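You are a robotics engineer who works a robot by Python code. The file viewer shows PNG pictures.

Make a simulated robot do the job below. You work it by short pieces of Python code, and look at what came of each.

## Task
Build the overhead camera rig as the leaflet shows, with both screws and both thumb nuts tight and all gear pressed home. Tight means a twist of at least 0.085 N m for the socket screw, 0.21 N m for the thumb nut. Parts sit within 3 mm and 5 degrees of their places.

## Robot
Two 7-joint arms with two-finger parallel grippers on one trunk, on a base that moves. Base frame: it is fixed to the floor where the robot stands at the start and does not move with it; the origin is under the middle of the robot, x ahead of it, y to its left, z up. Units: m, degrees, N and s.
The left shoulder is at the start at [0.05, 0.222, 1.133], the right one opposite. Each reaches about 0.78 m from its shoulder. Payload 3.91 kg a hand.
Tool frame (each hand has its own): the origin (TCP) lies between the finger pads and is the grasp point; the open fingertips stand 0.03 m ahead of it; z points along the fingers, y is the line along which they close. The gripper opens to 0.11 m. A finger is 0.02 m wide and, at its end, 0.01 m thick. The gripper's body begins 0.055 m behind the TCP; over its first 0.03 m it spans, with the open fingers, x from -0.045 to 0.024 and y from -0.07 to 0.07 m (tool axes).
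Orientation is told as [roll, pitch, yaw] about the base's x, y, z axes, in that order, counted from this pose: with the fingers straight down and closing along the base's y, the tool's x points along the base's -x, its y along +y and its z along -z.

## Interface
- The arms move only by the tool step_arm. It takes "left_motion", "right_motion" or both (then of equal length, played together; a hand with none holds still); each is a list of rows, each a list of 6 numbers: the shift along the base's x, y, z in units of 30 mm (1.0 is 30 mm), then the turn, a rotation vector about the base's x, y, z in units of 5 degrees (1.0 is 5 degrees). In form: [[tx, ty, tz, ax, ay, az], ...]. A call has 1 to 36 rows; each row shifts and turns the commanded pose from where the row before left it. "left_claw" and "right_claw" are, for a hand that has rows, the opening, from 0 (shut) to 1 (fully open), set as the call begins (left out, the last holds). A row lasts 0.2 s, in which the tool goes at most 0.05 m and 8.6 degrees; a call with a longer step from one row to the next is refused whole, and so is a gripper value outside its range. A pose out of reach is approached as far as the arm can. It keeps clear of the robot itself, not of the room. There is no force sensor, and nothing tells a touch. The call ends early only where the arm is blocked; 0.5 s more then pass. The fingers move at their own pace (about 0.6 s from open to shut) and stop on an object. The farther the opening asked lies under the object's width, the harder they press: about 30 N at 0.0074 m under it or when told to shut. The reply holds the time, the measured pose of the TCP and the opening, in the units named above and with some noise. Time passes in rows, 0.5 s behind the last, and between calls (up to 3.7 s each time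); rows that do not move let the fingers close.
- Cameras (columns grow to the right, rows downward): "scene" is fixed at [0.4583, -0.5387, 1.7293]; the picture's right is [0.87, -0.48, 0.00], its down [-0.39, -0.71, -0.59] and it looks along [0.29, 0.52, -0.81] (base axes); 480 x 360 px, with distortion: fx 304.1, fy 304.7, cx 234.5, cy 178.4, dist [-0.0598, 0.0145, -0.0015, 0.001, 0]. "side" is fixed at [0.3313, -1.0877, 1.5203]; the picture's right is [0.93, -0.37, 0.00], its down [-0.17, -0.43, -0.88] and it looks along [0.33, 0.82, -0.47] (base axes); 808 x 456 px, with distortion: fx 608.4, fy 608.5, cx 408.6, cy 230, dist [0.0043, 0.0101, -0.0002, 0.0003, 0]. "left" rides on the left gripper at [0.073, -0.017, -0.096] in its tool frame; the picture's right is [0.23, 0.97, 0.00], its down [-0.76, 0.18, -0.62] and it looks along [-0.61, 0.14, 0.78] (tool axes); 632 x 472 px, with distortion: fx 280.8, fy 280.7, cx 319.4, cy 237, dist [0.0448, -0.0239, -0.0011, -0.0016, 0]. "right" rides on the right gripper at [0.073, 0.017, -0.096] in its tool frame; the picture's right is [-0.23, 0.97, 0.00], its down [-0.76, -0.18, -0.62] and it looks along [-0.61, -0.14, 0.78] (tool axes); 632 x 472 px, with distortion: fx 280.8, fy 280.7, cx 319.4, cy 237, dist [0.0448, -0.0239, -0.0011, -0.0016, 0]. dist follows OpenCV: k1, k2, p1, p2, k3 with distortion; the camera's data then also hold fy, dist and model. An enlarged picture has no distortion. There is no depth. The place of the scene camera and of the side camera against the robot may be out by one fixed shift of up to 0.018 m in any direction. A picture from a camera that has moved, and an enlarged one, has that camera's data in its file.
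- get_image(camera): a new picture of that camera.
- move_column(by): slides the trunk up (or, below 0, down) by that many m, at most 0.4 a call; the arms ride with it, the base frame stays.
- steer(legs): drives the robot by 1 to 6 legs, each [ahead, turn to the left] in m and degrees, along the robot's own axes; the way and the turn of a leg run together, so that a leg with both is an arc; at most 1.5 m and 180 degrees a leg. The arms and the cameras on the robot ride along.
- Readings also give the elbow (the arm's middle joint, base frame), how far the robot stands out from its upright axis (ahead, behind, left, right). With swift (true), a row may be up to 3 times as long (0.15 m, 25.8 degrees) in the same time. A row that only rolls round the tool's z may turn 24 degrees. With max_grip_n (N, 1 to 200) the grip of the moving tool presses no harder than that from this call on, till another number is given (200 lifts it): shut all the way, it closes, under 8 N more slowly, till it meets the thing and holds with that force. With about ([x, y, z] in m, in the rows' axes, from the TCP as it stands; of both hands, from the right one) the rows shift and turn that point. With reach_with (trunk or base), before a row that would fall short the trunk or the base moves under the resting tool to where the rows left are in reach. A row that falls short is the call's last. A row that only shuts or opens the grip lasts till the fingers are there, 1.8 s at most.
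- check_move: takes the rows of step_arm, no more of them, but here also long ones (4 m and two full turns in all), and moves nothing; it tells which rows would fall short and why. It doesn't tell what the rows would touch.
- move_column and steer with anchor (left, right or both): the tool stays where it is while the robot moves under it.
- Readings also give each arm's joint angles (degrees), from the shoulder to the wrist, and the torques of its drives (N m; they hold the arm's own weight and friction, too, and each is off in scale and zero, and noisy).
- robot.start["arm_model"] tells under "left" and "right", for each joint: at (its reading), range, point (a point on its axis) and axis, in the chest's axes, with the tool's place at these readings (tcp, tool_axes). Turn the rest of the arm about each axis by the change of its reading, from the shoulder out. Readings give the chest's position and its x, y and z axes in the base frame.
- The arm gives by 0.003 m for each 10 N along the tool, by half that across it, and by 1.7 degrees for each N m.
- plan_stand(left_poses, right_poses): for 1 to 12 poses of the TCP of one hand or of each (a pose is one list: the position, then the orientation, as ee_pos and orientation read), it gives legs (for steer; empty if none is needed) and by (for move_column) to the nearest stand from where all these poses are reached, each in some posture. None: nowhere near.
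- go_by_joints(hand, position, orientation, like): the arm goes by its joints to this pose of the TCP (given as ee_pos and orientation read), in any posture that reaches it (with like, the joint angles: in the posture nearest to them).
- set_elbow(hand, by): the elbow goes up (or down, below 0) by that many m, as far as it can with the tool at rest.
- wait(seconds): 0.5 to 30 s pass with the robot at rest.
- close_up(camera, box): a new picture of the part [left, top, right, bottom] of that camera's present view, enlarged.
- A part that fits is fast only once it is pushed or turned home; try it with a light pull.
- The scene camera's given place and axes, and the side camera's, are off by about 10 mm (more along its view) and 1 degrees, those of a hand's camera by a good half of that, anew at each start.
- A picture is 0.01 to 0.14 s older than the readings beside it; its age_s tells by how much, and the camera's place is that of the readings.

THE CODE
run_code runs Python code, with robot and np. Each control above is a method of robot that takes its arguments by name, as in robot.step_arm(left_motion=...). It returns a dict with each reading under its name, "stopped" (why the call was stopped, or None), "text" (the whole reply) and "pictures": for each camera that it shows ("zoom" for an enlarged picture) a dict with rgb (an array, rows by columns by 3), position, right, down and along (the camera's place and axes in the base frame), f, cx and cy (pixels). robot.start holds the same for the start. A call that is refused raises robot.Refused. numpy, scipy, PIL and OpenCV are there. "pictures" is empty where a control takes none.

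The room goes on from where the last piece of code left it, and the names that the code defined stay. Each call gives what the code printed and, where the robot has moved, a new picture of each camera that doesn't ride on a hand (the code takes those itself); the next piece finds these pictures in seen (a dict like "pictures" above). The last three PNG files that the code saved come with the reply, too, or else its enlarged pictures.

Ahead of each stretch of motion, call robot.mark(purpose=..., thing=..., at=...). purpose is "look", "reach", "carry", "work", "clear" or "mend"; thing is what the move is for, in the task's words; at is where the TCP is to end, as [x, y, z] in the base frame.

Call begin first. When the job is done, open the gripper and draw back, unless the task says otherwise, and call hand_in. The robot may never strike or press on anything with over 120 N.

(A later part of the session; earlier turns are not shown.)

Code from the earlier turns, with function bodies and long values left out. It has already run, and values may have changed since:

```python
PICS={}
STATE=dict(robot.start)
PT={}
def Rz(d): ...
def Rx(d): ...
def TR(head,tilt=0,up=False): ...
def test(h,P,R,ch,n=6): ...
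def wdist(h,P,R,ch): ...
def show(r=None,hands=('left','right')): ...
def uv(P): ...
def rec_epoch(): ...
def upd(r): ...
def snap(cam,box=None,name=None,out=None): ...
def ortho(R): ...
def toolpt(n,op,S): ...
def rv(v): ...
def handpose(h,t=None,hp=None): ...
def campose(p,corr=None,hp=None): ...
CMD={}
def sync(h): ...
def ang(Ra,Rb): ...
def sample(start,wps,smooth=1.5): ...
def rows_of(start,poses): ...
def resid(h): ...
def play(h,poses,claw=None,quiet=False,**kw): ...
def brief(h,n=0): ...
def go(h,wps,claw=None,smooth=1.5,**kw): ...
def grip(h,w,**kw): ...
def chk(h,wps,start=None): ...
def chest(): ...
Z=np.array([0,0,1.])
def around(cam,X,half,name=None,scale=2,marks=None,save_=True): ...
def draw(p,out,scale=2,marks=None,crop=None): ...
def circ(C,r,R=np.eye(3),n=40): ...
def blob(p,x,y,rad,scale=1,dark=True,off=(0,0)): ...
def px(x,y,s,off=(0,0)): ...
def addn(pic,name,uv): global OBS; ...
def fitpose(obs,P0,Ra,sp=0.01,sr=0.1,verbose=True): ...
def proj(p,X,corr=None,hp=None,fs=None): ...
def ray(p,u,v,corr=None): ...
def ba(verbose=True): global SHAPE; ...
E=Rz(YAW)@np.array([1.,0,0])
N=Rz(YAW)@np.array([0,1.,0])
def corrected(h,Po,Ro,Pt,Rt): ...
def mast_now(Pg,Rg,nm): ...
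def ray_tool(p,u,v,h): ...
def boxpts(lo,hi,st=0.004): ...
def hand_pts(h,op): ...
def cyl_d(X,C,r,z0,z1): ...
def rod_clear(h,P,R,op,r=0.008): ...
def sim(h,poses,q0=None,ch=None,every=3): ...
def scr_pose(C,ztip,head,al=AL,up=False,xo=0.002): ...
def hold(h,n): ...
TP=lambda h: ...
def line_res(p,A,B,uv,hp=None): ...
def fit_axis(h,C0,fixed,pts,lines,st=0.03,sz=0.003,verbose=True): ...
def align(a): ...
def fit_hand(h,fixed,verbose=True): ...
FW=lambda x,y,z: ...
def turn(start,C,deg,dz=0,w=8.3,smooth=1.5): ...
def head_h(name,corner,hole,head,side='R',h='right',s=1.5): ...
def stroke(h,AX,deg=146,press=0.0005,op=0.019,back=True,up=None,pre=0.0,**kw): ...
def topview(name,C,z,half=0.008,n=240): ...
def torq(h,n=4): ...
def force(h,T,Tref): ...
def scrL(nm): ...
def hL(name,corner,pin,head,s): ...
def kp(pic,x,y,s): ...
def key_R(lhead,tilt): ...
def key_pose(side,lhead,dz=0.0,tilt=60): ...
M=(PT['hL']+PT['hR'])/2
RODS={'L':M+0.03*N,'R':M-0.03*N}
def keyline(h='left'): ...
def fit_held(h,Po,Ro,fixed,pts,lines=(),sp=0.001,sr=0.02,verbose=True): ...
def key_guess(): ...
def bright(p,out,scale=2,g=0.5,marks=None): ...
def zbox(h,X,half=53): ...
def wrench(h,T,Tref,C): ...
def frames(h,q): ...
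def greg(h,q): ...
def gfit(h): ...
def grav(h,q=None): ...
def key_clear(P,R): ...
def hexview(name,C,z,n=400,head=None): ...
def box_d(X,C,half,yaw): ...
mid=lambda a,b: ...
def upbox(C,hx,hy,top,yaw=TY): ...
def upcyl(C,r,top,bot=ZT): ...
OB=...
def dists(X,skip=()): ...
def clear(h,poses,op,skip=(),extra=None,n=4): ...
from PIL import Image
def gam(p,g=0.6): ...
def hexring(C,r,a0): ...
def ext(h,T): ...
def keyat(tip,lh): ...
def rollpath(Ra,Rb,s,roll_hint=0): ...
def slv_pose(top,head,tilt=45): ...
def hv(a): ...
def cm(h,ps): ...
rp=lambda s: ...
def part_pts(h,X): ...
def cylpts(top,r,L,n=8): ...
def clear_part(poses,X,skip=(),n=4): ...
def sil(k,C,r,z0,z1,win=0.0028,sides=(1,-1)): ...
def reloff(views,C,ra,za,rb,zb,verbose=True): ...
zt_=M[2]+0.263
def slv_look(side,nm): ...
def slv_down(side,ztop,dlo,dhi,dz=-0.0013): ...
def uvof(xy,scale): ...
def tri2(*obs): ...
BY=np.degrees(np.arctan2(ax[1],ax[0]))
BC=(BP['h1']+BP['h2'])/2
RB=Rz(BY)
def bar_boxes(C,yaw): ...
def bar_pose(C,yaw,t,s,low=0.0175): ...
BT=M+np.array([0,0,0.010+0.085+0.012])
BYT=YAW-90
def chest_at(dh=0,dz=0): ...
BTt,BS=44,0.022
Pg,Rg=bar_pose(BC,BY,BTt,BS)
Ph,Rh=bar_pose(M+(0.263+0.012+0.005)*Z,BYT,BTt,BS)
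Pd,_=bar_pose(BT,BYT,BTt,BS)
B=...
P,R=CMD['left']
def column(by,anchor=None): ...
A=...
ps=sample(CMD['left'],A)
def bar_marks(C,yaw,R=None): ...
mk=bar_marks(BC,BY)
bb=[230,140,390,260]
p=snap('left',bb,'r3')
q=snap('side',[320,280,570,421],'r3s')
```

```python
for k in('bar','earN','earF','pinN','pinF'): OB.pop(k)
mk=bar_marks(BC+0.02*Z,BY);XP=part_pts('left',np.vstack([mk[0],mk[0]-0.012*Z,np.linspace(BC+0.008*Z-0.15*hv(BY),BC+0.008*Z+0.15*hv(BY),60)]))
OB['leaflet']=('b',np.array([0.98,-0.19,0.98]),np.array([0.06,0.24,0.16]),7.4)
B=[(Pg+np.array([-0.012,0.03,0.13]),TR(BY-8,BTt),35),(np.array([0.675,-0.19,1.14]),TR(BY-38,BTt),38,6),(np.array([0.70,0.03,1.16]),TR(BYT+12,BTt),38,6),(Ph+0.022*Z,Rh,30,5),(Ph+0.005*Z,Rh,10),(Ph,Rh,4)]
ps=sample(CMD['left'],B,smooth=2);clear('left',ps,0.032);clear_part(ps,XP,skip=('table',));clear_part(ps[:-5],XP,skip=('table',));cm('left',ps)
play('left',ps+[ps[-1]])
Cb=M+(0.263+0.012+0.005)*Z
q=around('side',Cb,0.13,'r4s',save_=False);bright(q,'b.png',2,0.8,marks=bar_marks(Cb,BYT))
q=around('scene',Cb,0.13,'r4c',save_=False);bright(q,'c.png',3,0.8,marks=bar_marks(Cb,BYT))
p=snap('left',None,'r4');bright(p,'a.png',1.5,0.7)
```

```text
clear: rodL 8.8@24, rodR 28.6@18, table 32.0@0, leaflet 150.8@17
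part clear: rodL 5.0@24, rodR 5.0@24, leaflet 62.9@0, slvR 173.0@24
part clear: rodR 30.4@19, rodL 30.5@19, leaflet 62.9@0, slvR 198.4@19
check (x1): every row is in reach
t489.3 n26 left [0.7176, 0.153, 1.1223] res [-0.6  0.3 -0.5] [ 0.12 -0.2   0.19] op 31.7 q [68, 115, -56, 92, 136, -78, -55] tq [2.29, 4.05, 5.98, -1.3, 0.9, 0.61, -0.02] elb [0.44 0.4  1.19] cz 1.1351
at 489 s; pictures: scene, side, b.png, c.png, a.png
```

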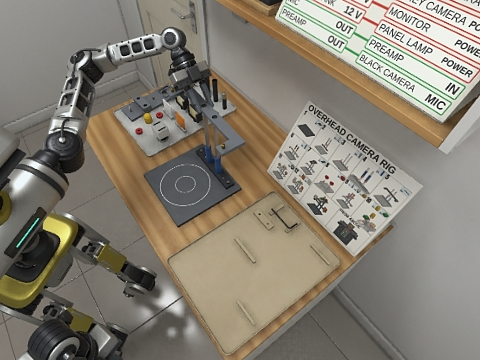

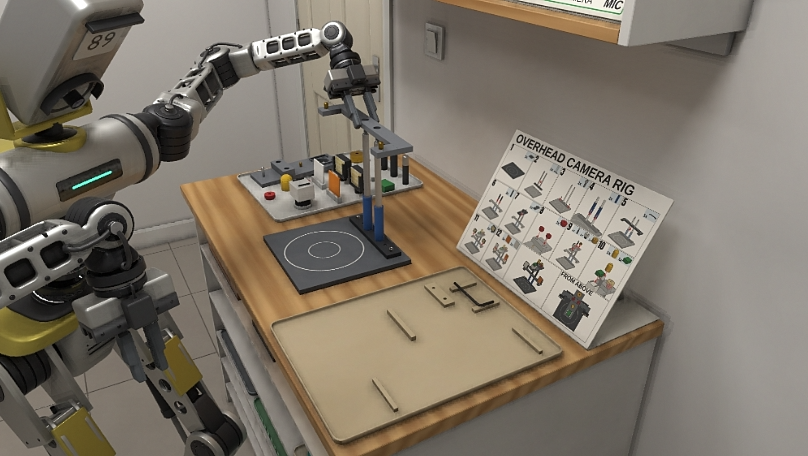

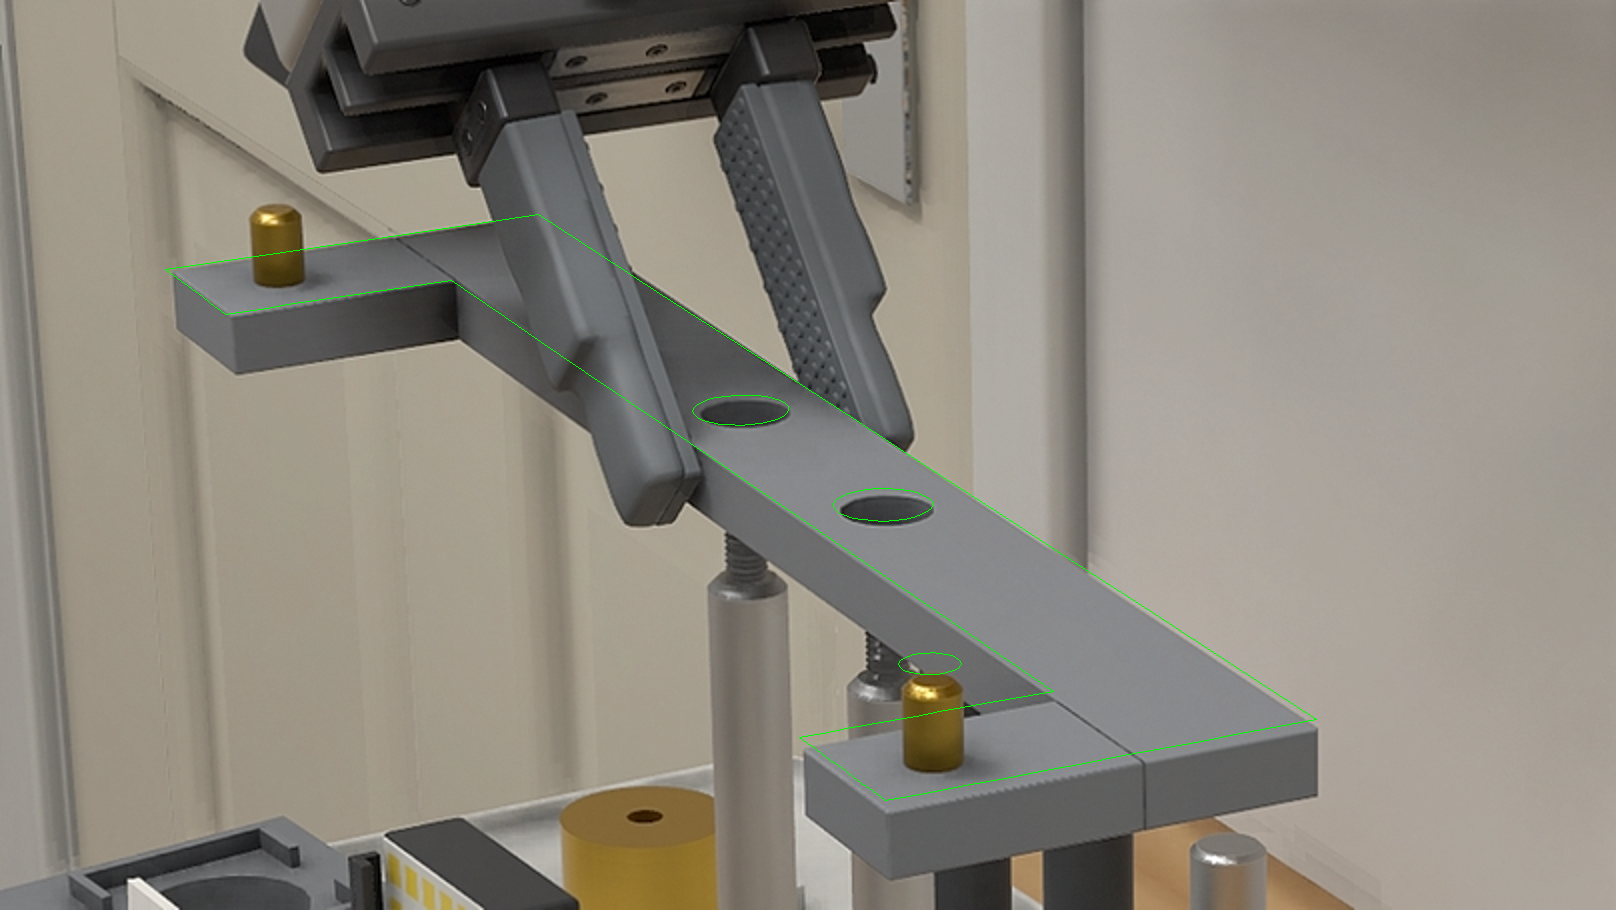

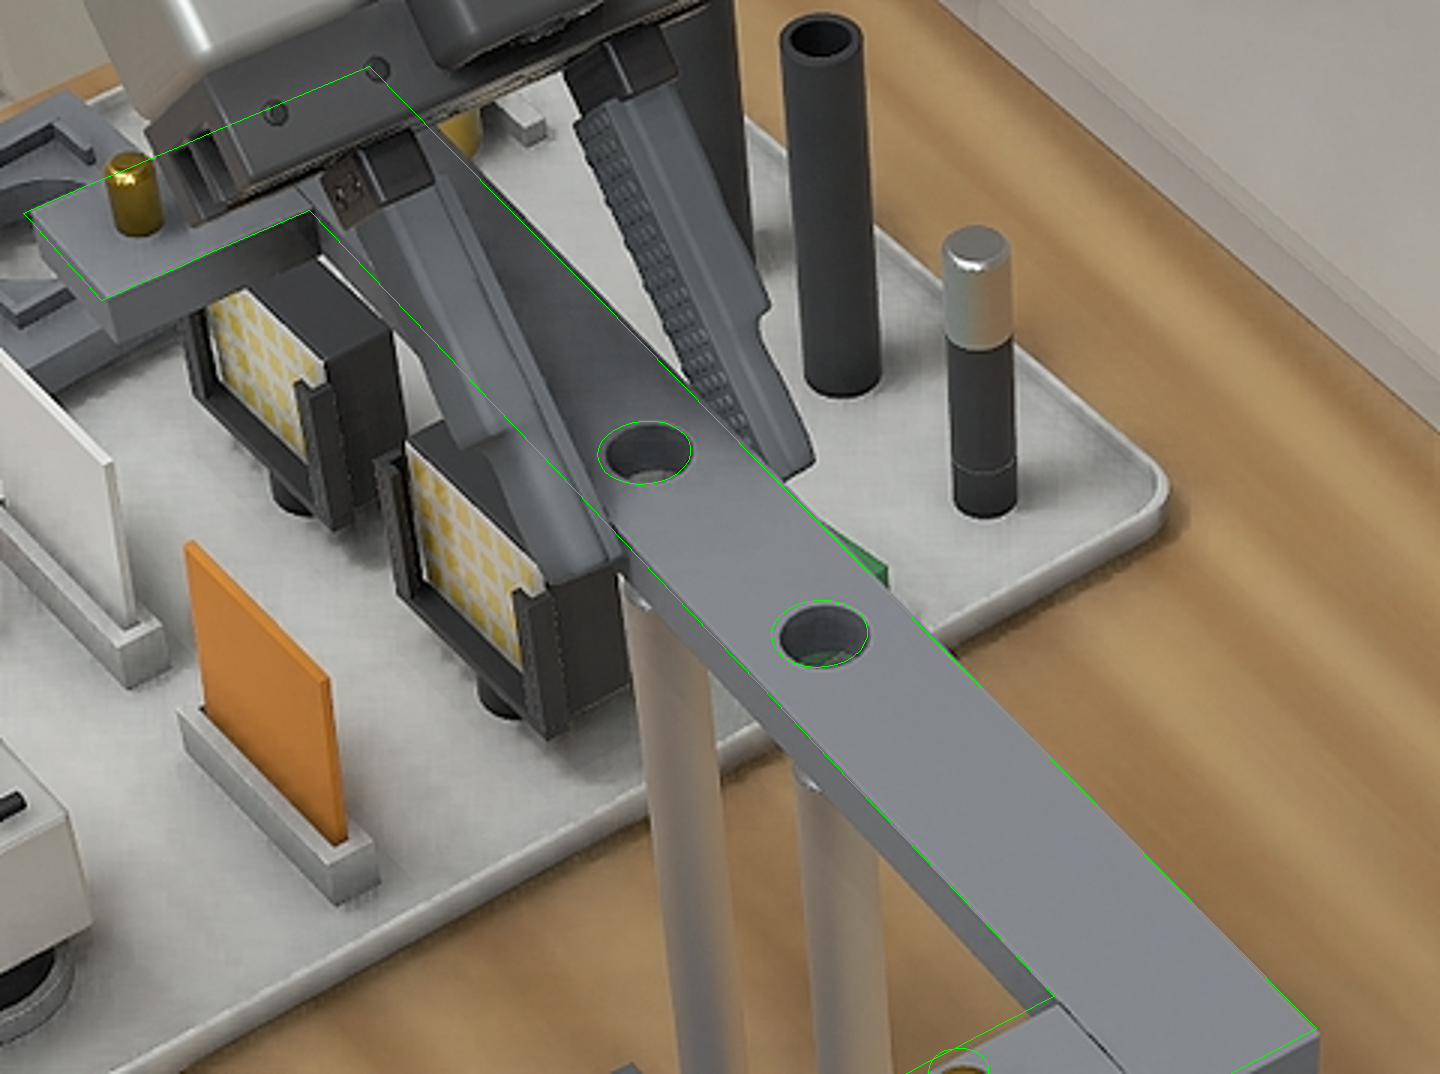

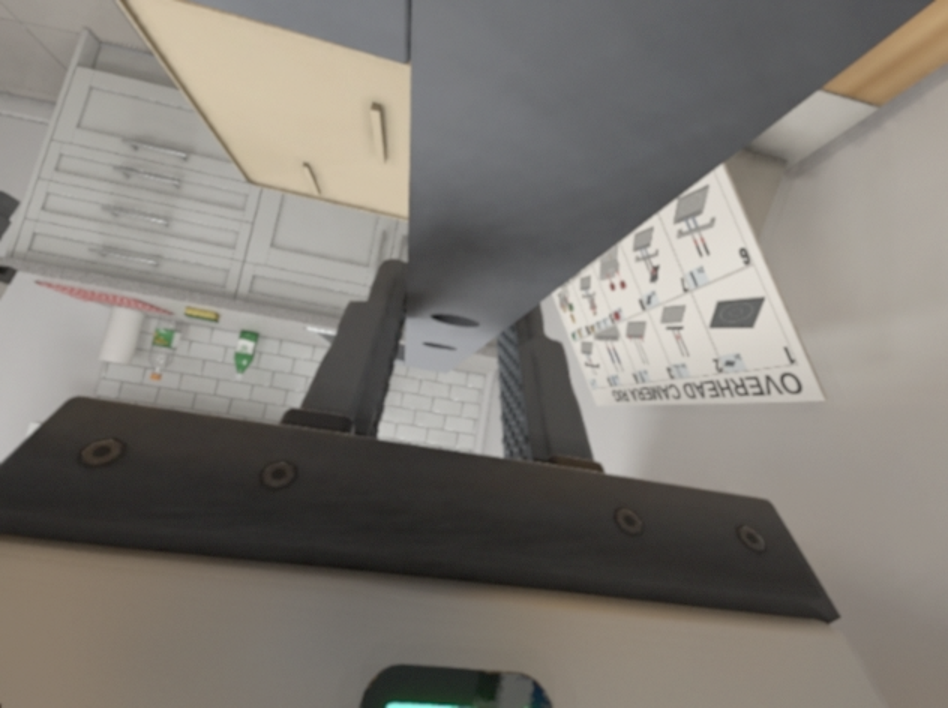

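```python
BM=dict(bN=(-160,16,0),sN=(-160,-16,0),eNo=(-160,-62,0),eNi=(-128,-62,0),iN=(-128,-16,0),bF=(160,16,0),sF=(160,-16,0),eFo=(160,-62,0),eFi=(128,-62,0),iF=(128,-16,0),h1=(-30,0,0),h2=(30,0,0))
S_=dict(eNo=(174,272),eNi=(233,317),iN=(457,283),h1=(745,414),h2=(887,511),iF=(1053,702),eFi=(805,750),eFo=(888,812),sF=(1143,762),bF=(1317,728))
C_=dict(eNo=(30,214),eNi=(106,301),iN=(316,212),h1=(649,455),h2=(825,636),iF=(1057,1000),bF=(1320,1035))
obs=[('r4s',np.array(BM[k])/1000,uvof(v,2)) for k,v in S_.items()]+[('r4c',np.array(BM[k])/1000,uvof(v,3)) for k,v in C_.items()]
Po,Ro=fitpose(obs,Cb,Rz(BYT))
for k in('r4s','r4c'):
    print(k,[np.round(np.array(sil(k,RODS[s],0.0075,*zz)[1:])*1000,2) for s,zz in(('L',(zt_-.06,zt_-.03)),('R',(zt_-.09,zt_-.06)))])
# rod tops seen by the hand camera earlier, relative to the same calibration
print(sil('b3',RODS['R'],0.0075,zt_-.035,zt_-.022),sil('b6',RODS['L'],0.0075,zt_-.035,zt_-.022))
for nm,side in(('b3','R'),('b6','L')):
    bright(PICS[nm+'s'],nm+'.png',1.6,0.7,marks=[circ(RODS[s]+0.263*Z,0.003) for s in 'LR']+[circ(RODS[s]+0.247*Z,0.0075) for s in 'LR'])
bright(PICS['b3c'],'c.png',2.5,0.7,marks=[circ(RODS[s]+0.247*Z,0.0075) for s in 'LR'])
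```

```text
d mm [ 0.81 -0.1  -1.03] d deg [ 0.24 -0.36 -0.2 ] res px [0.9 0.6 0.4 0.3 0.2 1.5 1.8 0.6 0.7 0.9 0.3 0.7 0.6 0.2 0.7 0.7 0.8] sd [0.13 0.32 0.17]
r4s [array([0.17, 7.42]), array([-0.15,  7.5 ])]
r4c [array([0.15, 7.5 ]), array([0.07, 7.52])]
(array([ 0.3273, -0.9449,  0.    ]), np.float64(-0.0002750000000000677), np.float64(0.007574999999999954)) (array([ 0.3353, -0.9421,  0.    ]), np.float64(7.499999999993102e-05), np.float64(0.007474999999999956))
at 489 s; pictures: b3.png, b6.png, c.png
```

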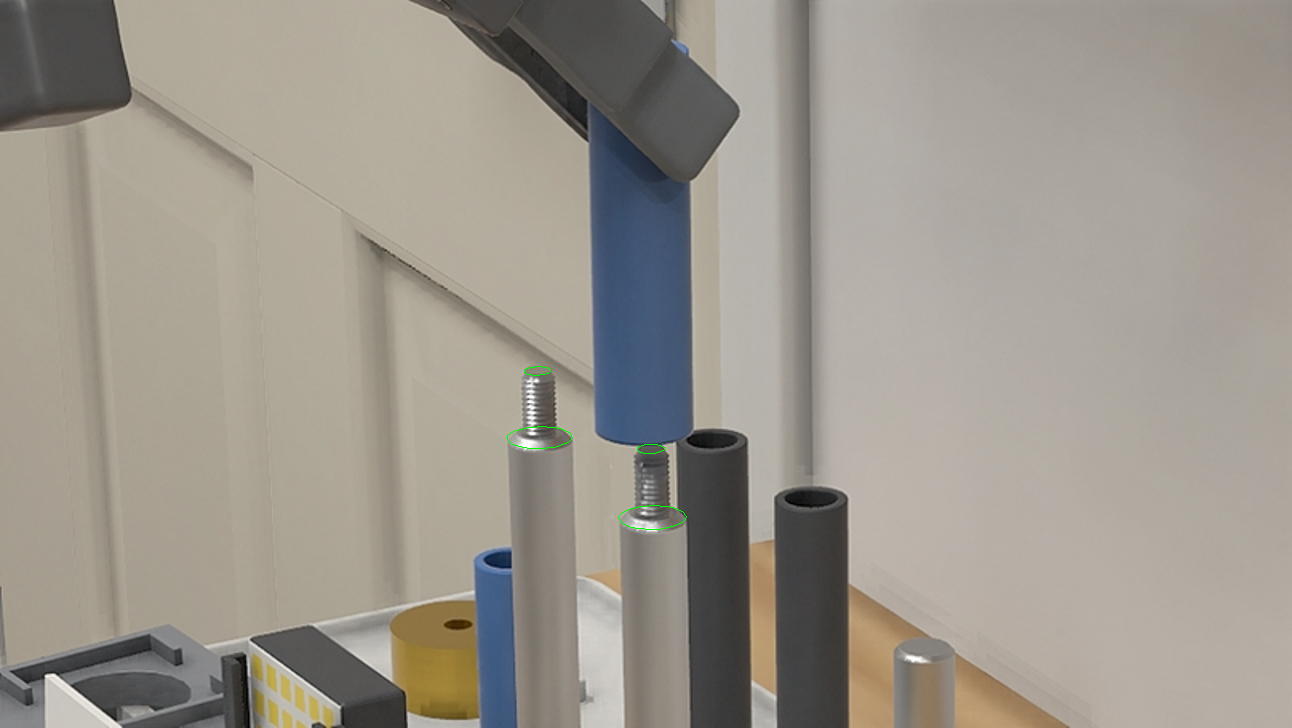

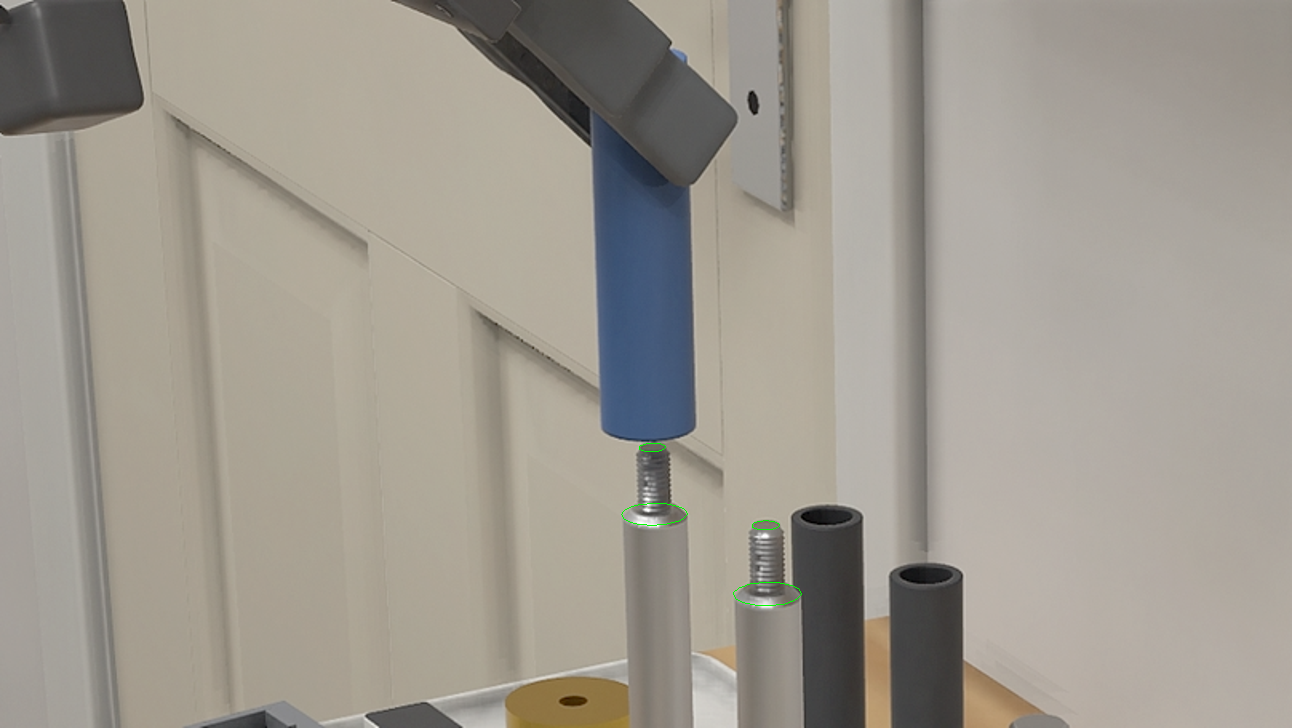

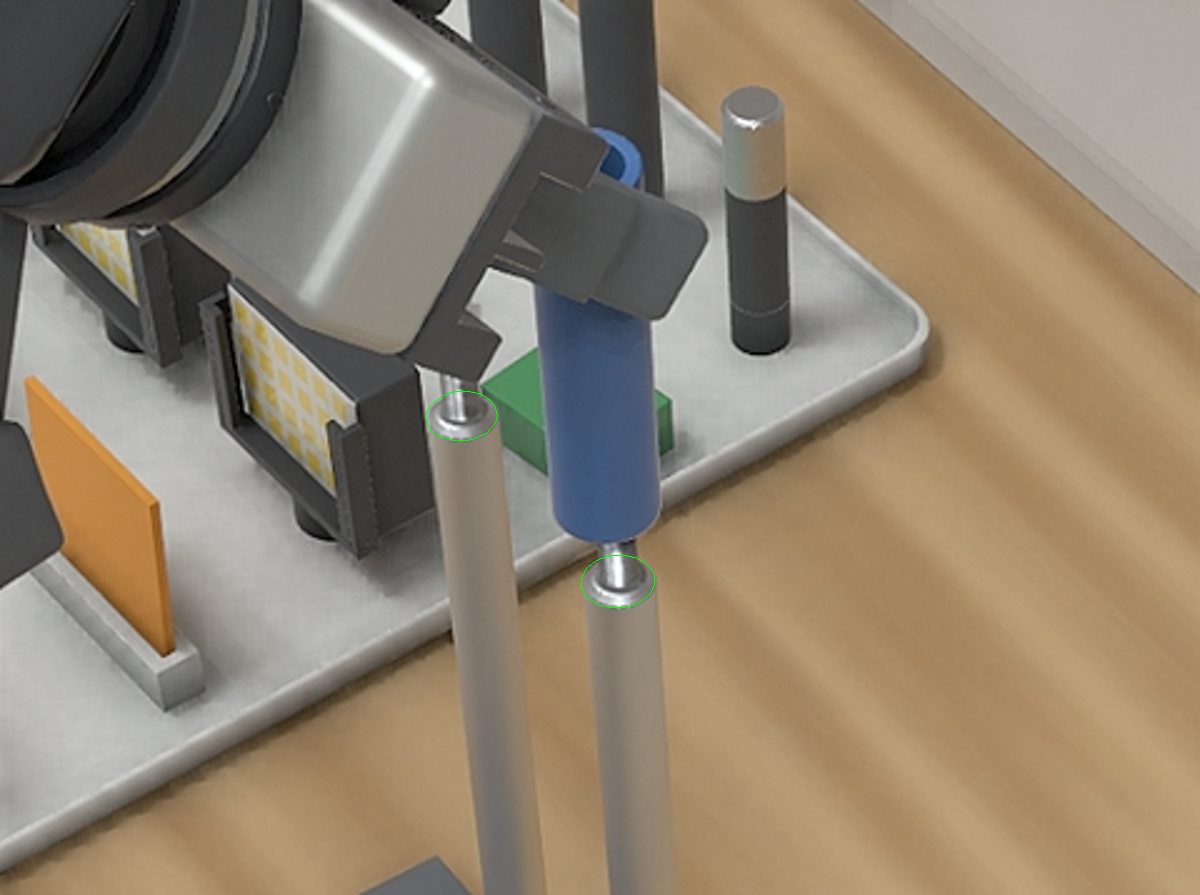

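```python
P,R=corrected('left',Po,Ro,Cb+0.00015*E,Rz(BYT));dzb=BT[2]-Cb[2]
ps=sample(CMD['left'],[(P-0.004*Z,R,3,0.5),(P-0.017*Z,R,8),(P-0.036*Z,R,5)])
play('left',ps);force('left',ext('left',STATE['left_joint torques']),0)
q=around('side',Cb-0.03*Z,0.08,'r5s',save_=False);bright(q,'b.png',1.5,0.8,marks=bar_marks(Cb-0.036*Z,BYT)+[circ(RODS[s]+0.263*Z,0.003) for s in 'LR'])
```

```text
t491.1 n8 left [0.7183, 0.1534, 1.086] res [ 0.9  0.6 -1.6] [ 0.16 -0.2   0.04] op 31.7 q [70, 116, -64, 95, 136, -72, -59] tq [2.11, 4.36, 6.29, -0.84, 0.96, 0.54, -0.01] elb [0.44 0.4  1.18] cz 1.1351
force of the hand [-0.2  0.1  2.5]
at 491 s; pictures: scene, side, b.png
```

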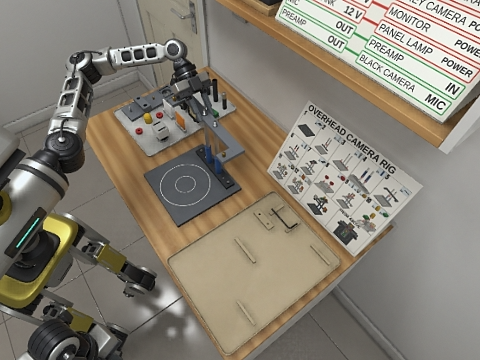

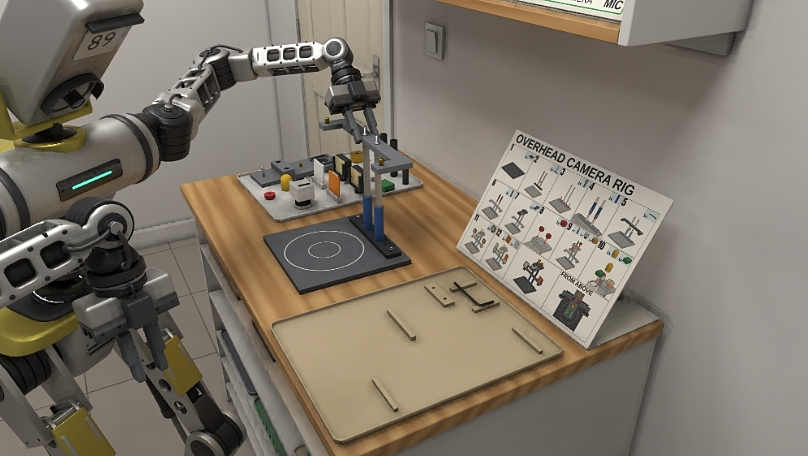

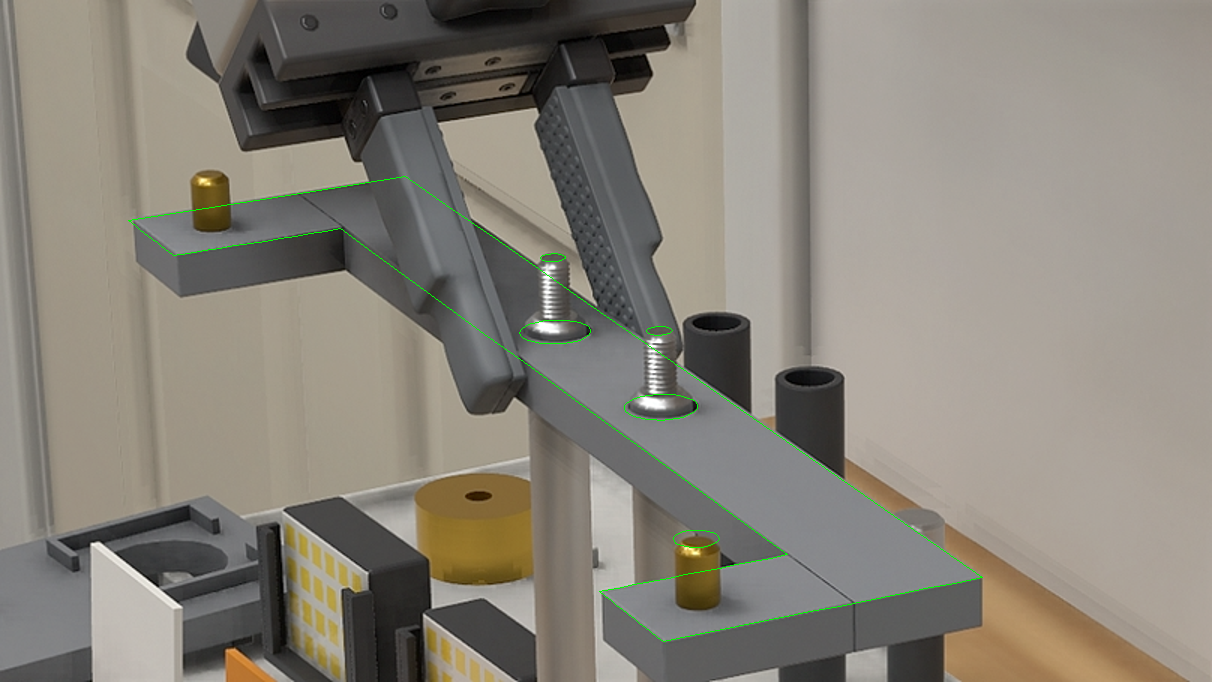

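```python
Pd=P+dzb*Z-0.0002*np.array([0.95,-0.32,0])
ps=sample(CMD['left'],[(P-0.075*Z,R,16),(Pd+0.012*Z,R,22),(Pd+0.002*Z,R,7),(Pd-0.0002*Z,R,2)]);clear('left',ps,0.032)
play('left',ps);force('left',ext('left',STATE['left_joint torques']),0)
q=around('side',BT,0.13,'r6s',save_=False);bright(q,'b.png',1.8,0.8,marks=bar_marks(BT,BYT)+[circ(RODS[s]+0.263*Z,0.003) for s in 'LR'])
```

```text
clear: slvL 4.0@9, rodL 7.5@8, slvR 33.8@10, rodR 35.8@0
t493.5 n11 left [0.718, 0.1539, 0.9497] res [ 0.7  1.1 -0.7] [ 0.17 -0.27  0.01] op 31.7 q [73, 114, -90, 97, 140, -54, -76] tq [2.53, 2.42, 6.13, -0.05, 1.1, 0.29, -0.01] elb [0.45 0.4  1.17] cz 1.1351
force of the hand [ 0.4 -1.8  1.6]
at 494 s; pictures: scene, side, b.png
```

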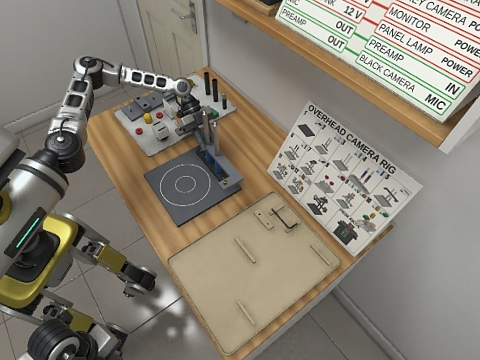

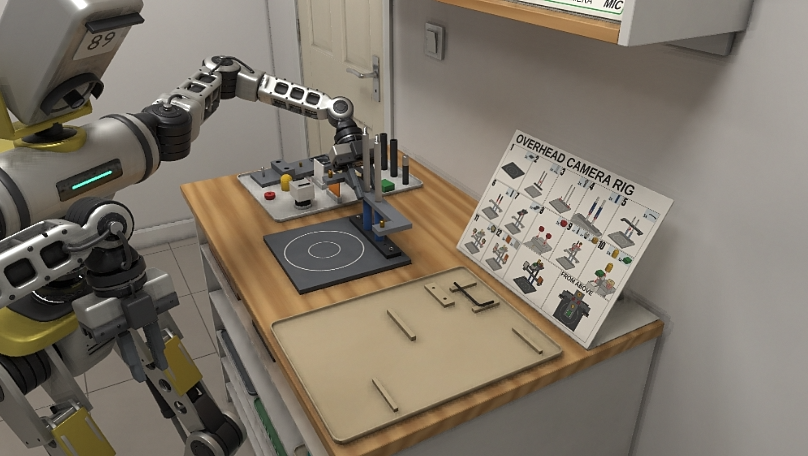

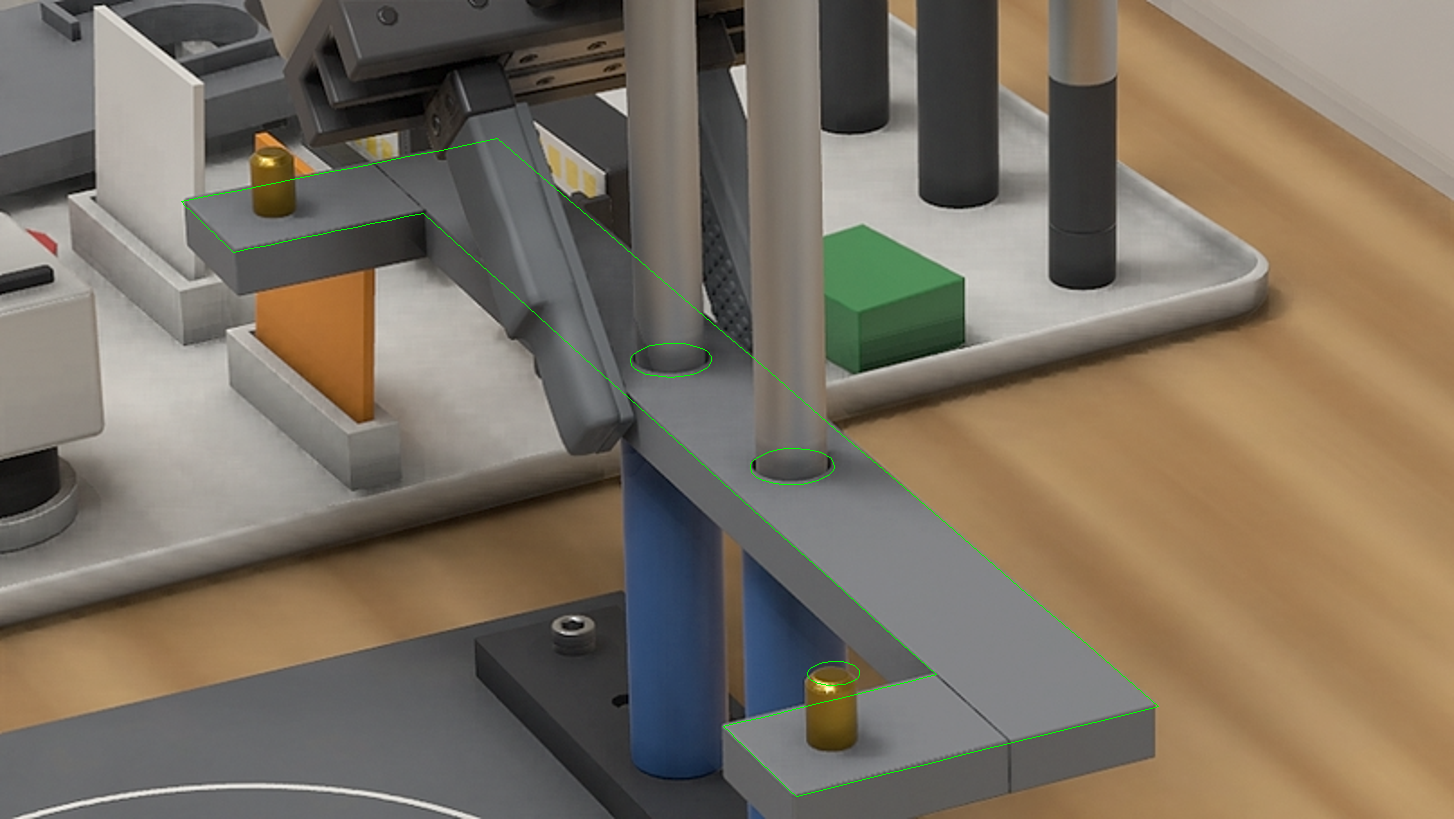

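```python
OB.update(bar_boxes(BT,BYT))
print({k:np.round(v,4).tolist() for k,v in PT.items() if k[:2] in('hd','wp','mp','ca','wt','nu','fo','ba','la','of','wf')})
q=snap('side',[232,140,366,216],'h1s');bright(q,'a.png',2,0.7)
q=snap('scene',[110,78,190,138],'h1c');bright(q,'b.png',3,0.7)
```

```text
{'bar_NL': [0.5549, -0.3529, 0.8444], 'bar_h1': [0.6857, -0.3513, 0.8442], 'bar_p1': [0.5789, -0.4106, 0.8577], 'bat_FL': [0.8539, 0.4048, 0.8429], 'bat_FR': [0.8665, 0.3625, 0.8433], 'bat_NL': [0.8217, 0.3948, 0.8431], 'bat_NR': [0.8341, 0.3529, 0.843], 'foam': [0.5908, 0.4777, 0.8645], 'hd_FL': [0.7489, 0.6488, 0.846], 'hd_NL': [0.5063, 0.5977, 0.8361], 'hd_NR': [0.5261, 0.5083, 0.8361], 'hd_bFL': [0.6056, 0.6202, 0.8591], 'hd_bFR': [0.6254, 0.5319, 0.8587], 'hd_bNL': [0.5709, 0.6118, 0.8582], 'hd_bNR': [0.5907, 0.5226, 0.8583], 'hd_hL': [0.5915, 0.6008, 0.8593], 'hd_hR': [0.6046, 0.5422, 0.8592], 'lampA_L': [0.7412, 0.5143, 0.8905], 'lampA_R': [0.7524, 0.4539, 0.8898], 'lampB_L': [0.7587, 0.416, 0.8904], 'lampB_R': [0.7701, 0.3563, 0.8891], 'mpin': [0.6528, 0.5834, 0.8546], 'nutA': [0.5344, 0.4335, 0.8384], 'nutB': [0.6417, 0.4815, 0.8386], 'of_L': [0.6954, 0.4056, 0.892], 'of_R': [0.7058, 0.3446, 0.8925], 'wf_L': [0.678, 0.5039, 0.8923], 'wf_R': [0.6887, 0.4428, 0.8922], 'wpin': [0.539, 0.5579, 0.8667], 'wt': [0.8344, 0.6108, 0.8478]}
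at 494 s; pictures: a.png, b.png
```

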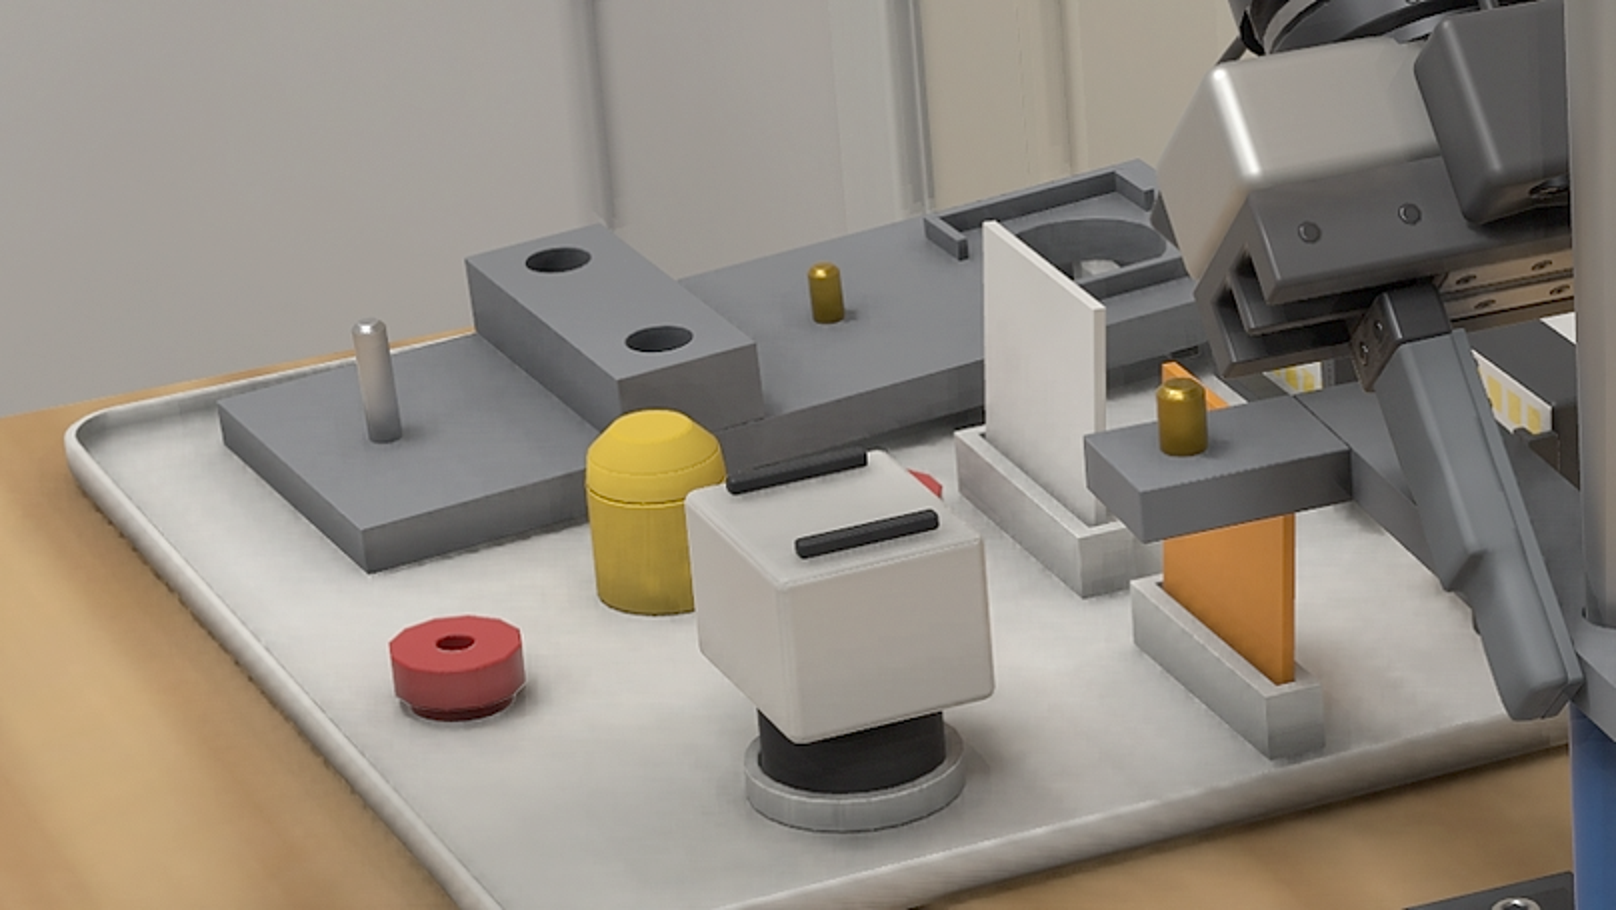

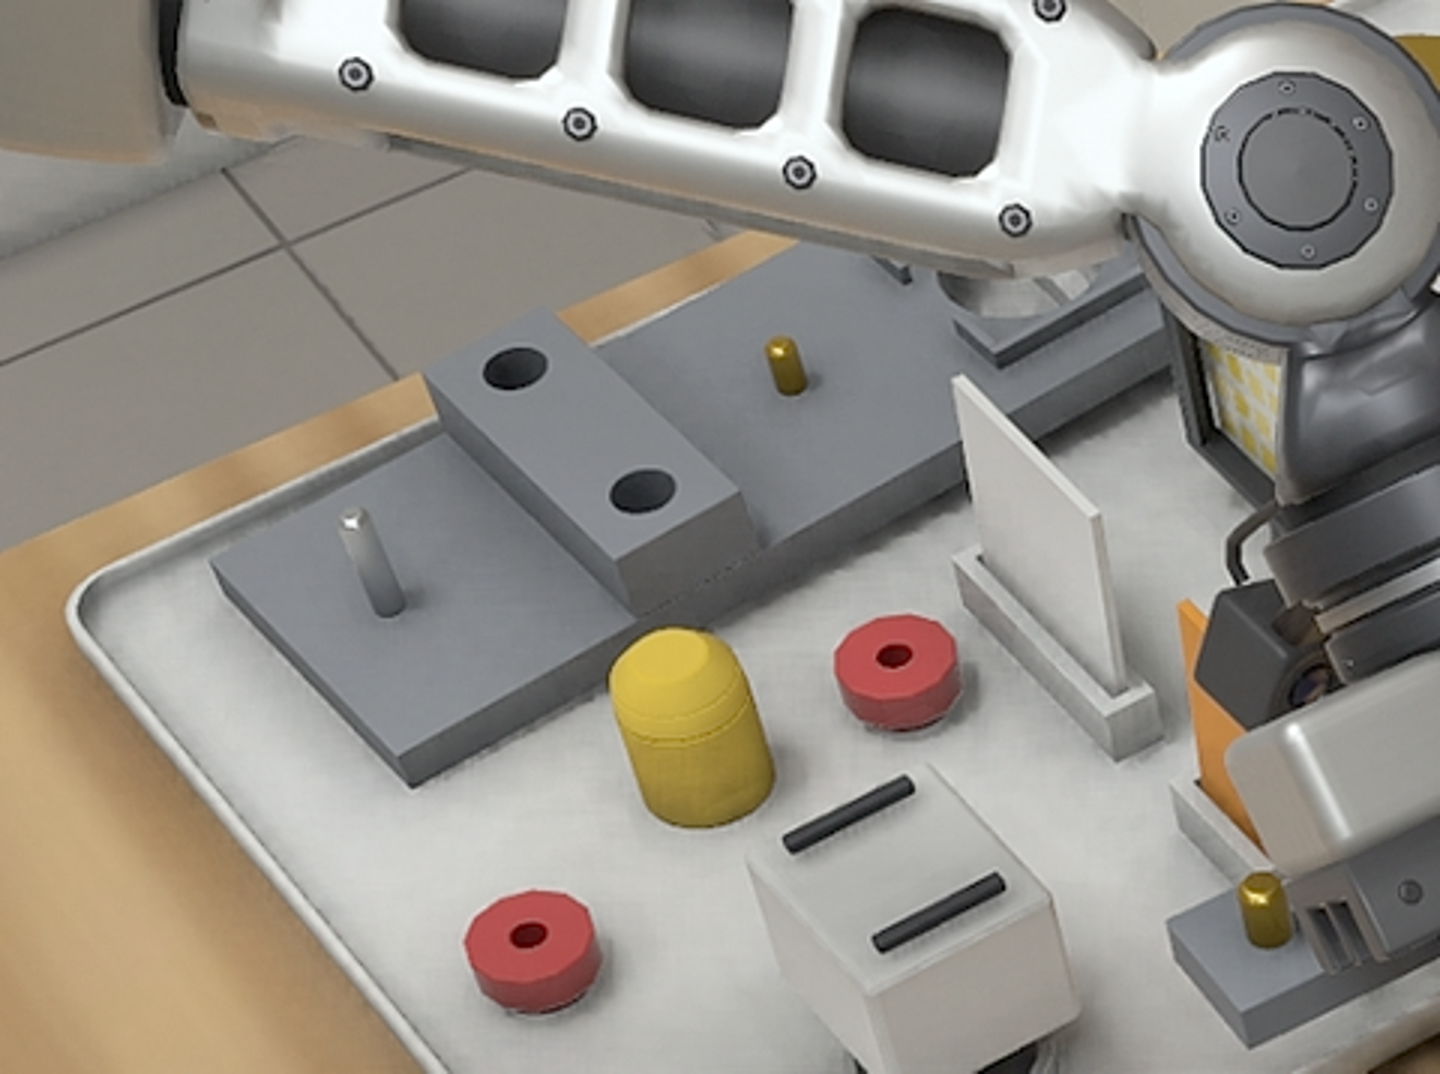

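```python
P,R=CMD['left']
Pg,Rg=slv_pose(PT['blkB'],33)
wps=[(P-0.055*R[:,2],R,22),(np.array([0.725,0.25,1.0]),TR(-55,42),35,8),(np.array([0.77,0.33,1.005]),TR(-5,42),35,8),(np.array([0.82,0.40,0.99]),TR(28,45),40,8),(Pg-0.05*Rg[:,2],Rg,35),(Pg-0.012*Rg[:,2],Rg,20),(Pg,Rg,9)]
ps=[CMD['left']]*2+sample(CMD['left'],wps);clear('left',ps[3:],0.044,skip=('blkB',),n=6);q=sim('left',ps,every=4);cm('left',ps)
Ph,Rh=slv_pose(RODS['R']+(0.263+0.11+0.004)*Z,15);Pd=slv_pose(RODS['R']+(0.107+0.11)*Z,15)[0]
ps2=sample(ps[-1],[(Pg+0.014*Z,Rg,12),(Pg+0.13*Z-0.01*E,Rg,40),(Ph+0.018*Z+0.12*N,TR(20,45),42),(Ph+0.016*Z+0.01*N,Rh,35),(Ph,Rh,12),(Pd,Rh,40)]);sim('left',ps2,q,every=4);cm('left',ps+ps2)
```

```text
clear: bar 5.5@0, blkA 13.2@21, rodL 13.7@0, slvL 20.3@0, mic 22.9@21, pinN 36.3@0
0 [ 73. 115. -90.  97. 140. -54. -75.] err 0.0 elb [0.45 0.4  1.17] wr [0.7  0.28 1.09]
4 [ 73. 119. -86.  95. 141. -61. -75.] err 0.0 elb [0.43 0.41 1.17] wr [0.7  0.32 1.12]
8 [ 67. 130. -84. 101. 137. -46. -55.] err 0.0 elb [0.38 0.42 1.21] wr [0.65 0.35 1.14]
12 [ 47. 135. -81. 105. 133. -21. -24.] err 0.0 elb [0.38 0.39 1.27] wr [0.64 0.35 1.14]
16 [  7. 137. -73. 101. 144.   1.   9.] err 0.0 elb [0.46 0.3  1.34] wr [0.66 0.34 1.14]
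20 [-25. 128. -64.  77. 161.  -3.  25.] err 0.0 elb [0.55 0.24 1.29] wr [0.74 0.36 1.11]
24 [-33. 118. -55.  61. 160.  -8.  25.] err 0.0 elb [0.57 0.26 1.23] wr [0.78 0.38 1.07]
check (x1): every row is in reach
0 [-32. 119. -56.  61. 160.  -8.  25.] err 0.0 elb [0.56 0.26 1.24] wr [0.78 0.38 1.08]
4 [-14. 132. -66.  68. 160. -19.  20.] err 0.0 elb [0.52 0.25 1.31] wr [0.76 0.37 1.2 ]
8 [ 24. 143. -51. 100.  95. -45.  64.] err 0.0 elb [0.4  0.33 1.35] wr [0.67 0.27 1.28]
12 [ 36. 144. -25. 115.  95. -73.  70.] err 0.0 elb [0.36 0.35 1.34] wr [0.58 0.16 1.36]
16 [ 16. 144.  -5. 113.  99. -73.  81.] err 0.0 elb [0.41 0.29 1.37] wr [0.58 0.05 1.36]
20 [  6. 140. -12. 126.  81. -63. 104.] err 0.0 elb [0.45 0.27 1.36] wr [0.58 0.05 1.24]
22 [ -0. 137. -14. 129.  71. -61. 114.] err 0.0 elb [0.48 0.26 1.35] wr [0.58 0.05 1.19]
check (x2): every row is in reach
at 494 s; pictures: scene, side
```

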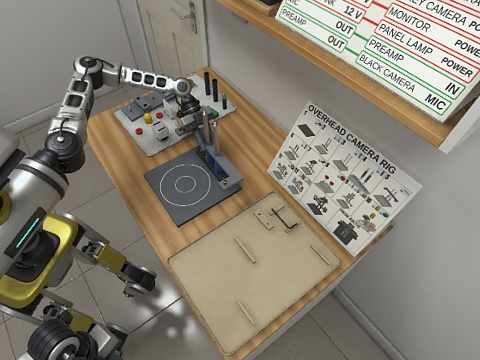

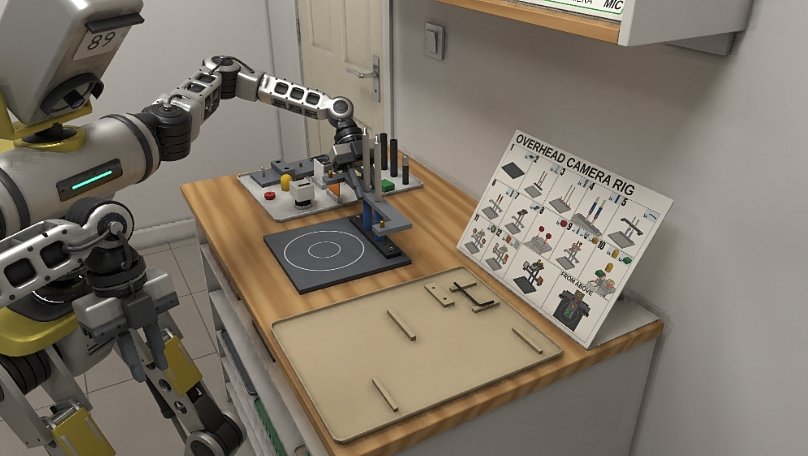

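```python
robot.mark(purpose='clear',thing='light bar',at=list(P-0.055*R[:,2]))
play('left',[CMD['left']]*1+sample(CMD['left'],[(P-0.055*R[:,2],R,20)]),claw=0.044)
robot.mark(purpose='reach',thing='first black sleeve',at=list(Pg))
column(0.045)
Pg,Rg=slv_pose(PT['blkB'],36)
wps=[(np.array([0.725,0.25,1.02]),TR(-50,30),35,8),(np.array([0.77,0.33,1.005]),TR(5,28),35,8),(np.array([0.825,0.40,0.99]),TR(34,40),40,8),(Pg-0.05*Rg[:,2],Rg,35),(Pg-0.012*Rg[:,2],Rg,20),(Pg,Rg,9)]
ps=sample(CMD['left'],wps);clear('left',ps,0.036,skip=('blkB',),n=6);q=sim('left',ps,every=3);cm('left',ps)
q=around('side',BT,0.13,'r7s',save_=False);bright(q,'b.png',1.5,0.8,marks=bar_marks(BT,BYT))
```

```text
t495.3 n6 left [0.7139, 0.1915, 0.9898] res [ 1.1  0.6 -0.1] [ 0.17 -0.27  0.01] op 43.7 q [74, 119, -85, 94, 141, -63, -76] tq [0.64, 3.29, 5.53, -0.77, 0.66, 0.11, 0.02] elb [0.43 0.41 1.17] cz 1.1351
stopped None dz 0.043
t496.5 n0 left [0.7133, 0.1902, 1.0333] res [ 0.5 -0.7 -1.6] [ 0.17 -0.27  0.01] op 43.7 q [73, 119, -84, 94, 141, -63, -76] tq [-0.16, 3.9, 5.72, -0.74, 0.62, 0.06, 0.04] elb [0.43 0.41 1.22] cz 1.1781
clear: blkA 16.8@21, rodL 20.4@0, mic 24.8@21, bar 45.9@7, lampB 46.0@21, earN 53.8@5
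0 [ 72. 120. -84.  95. 141. -62. -74.] err 0.0 elb [0.42 0.41 1.22] wr [0.69 0.32 1.17]
3 [ 61. 126. -80. 101. 132. -50. -52.] err 0.0 elb [0.4  0.41 1.26] wr [0.67 0.33 1.18]
6 [ 49. 129. -77. 103. 126. -38. -28.] err 0.0 elb [0.4  0.39 1.29] wr [0.66 0.33 1.18]
9 [ 33. 130. -74. 102. 123. -27.  -1.] err 0.0 elb [0.42 0.37 1.33] wr [0.67 0.33 1.18]
12 [ 12. 131. -69.  97. 122. -18.  27.] err 0.0 elb [0.47 0.32 1.36] wr [0.68 0.32 1.17]
15 [-21. 131. -64.  88. 126.  -3.  57.] err 0.0 elb [0.54 0.24 1.35] wr [0.72 0.33 1.14]
18 [-40. 121. -54.  67. 130.  -3.  63.] err 0.0 elb [0.57 0.24 1.28] wr [0.76 0.36 1.09]
21 [-43. 113. -45.  57. 127.  -8.  59.] err 0.0 elb [0.57 0.27 1.24] wr [0.78 0.37 1.07]
check (x1): every row is in reach
at 496 s; pictures: scene, side, b.png
```

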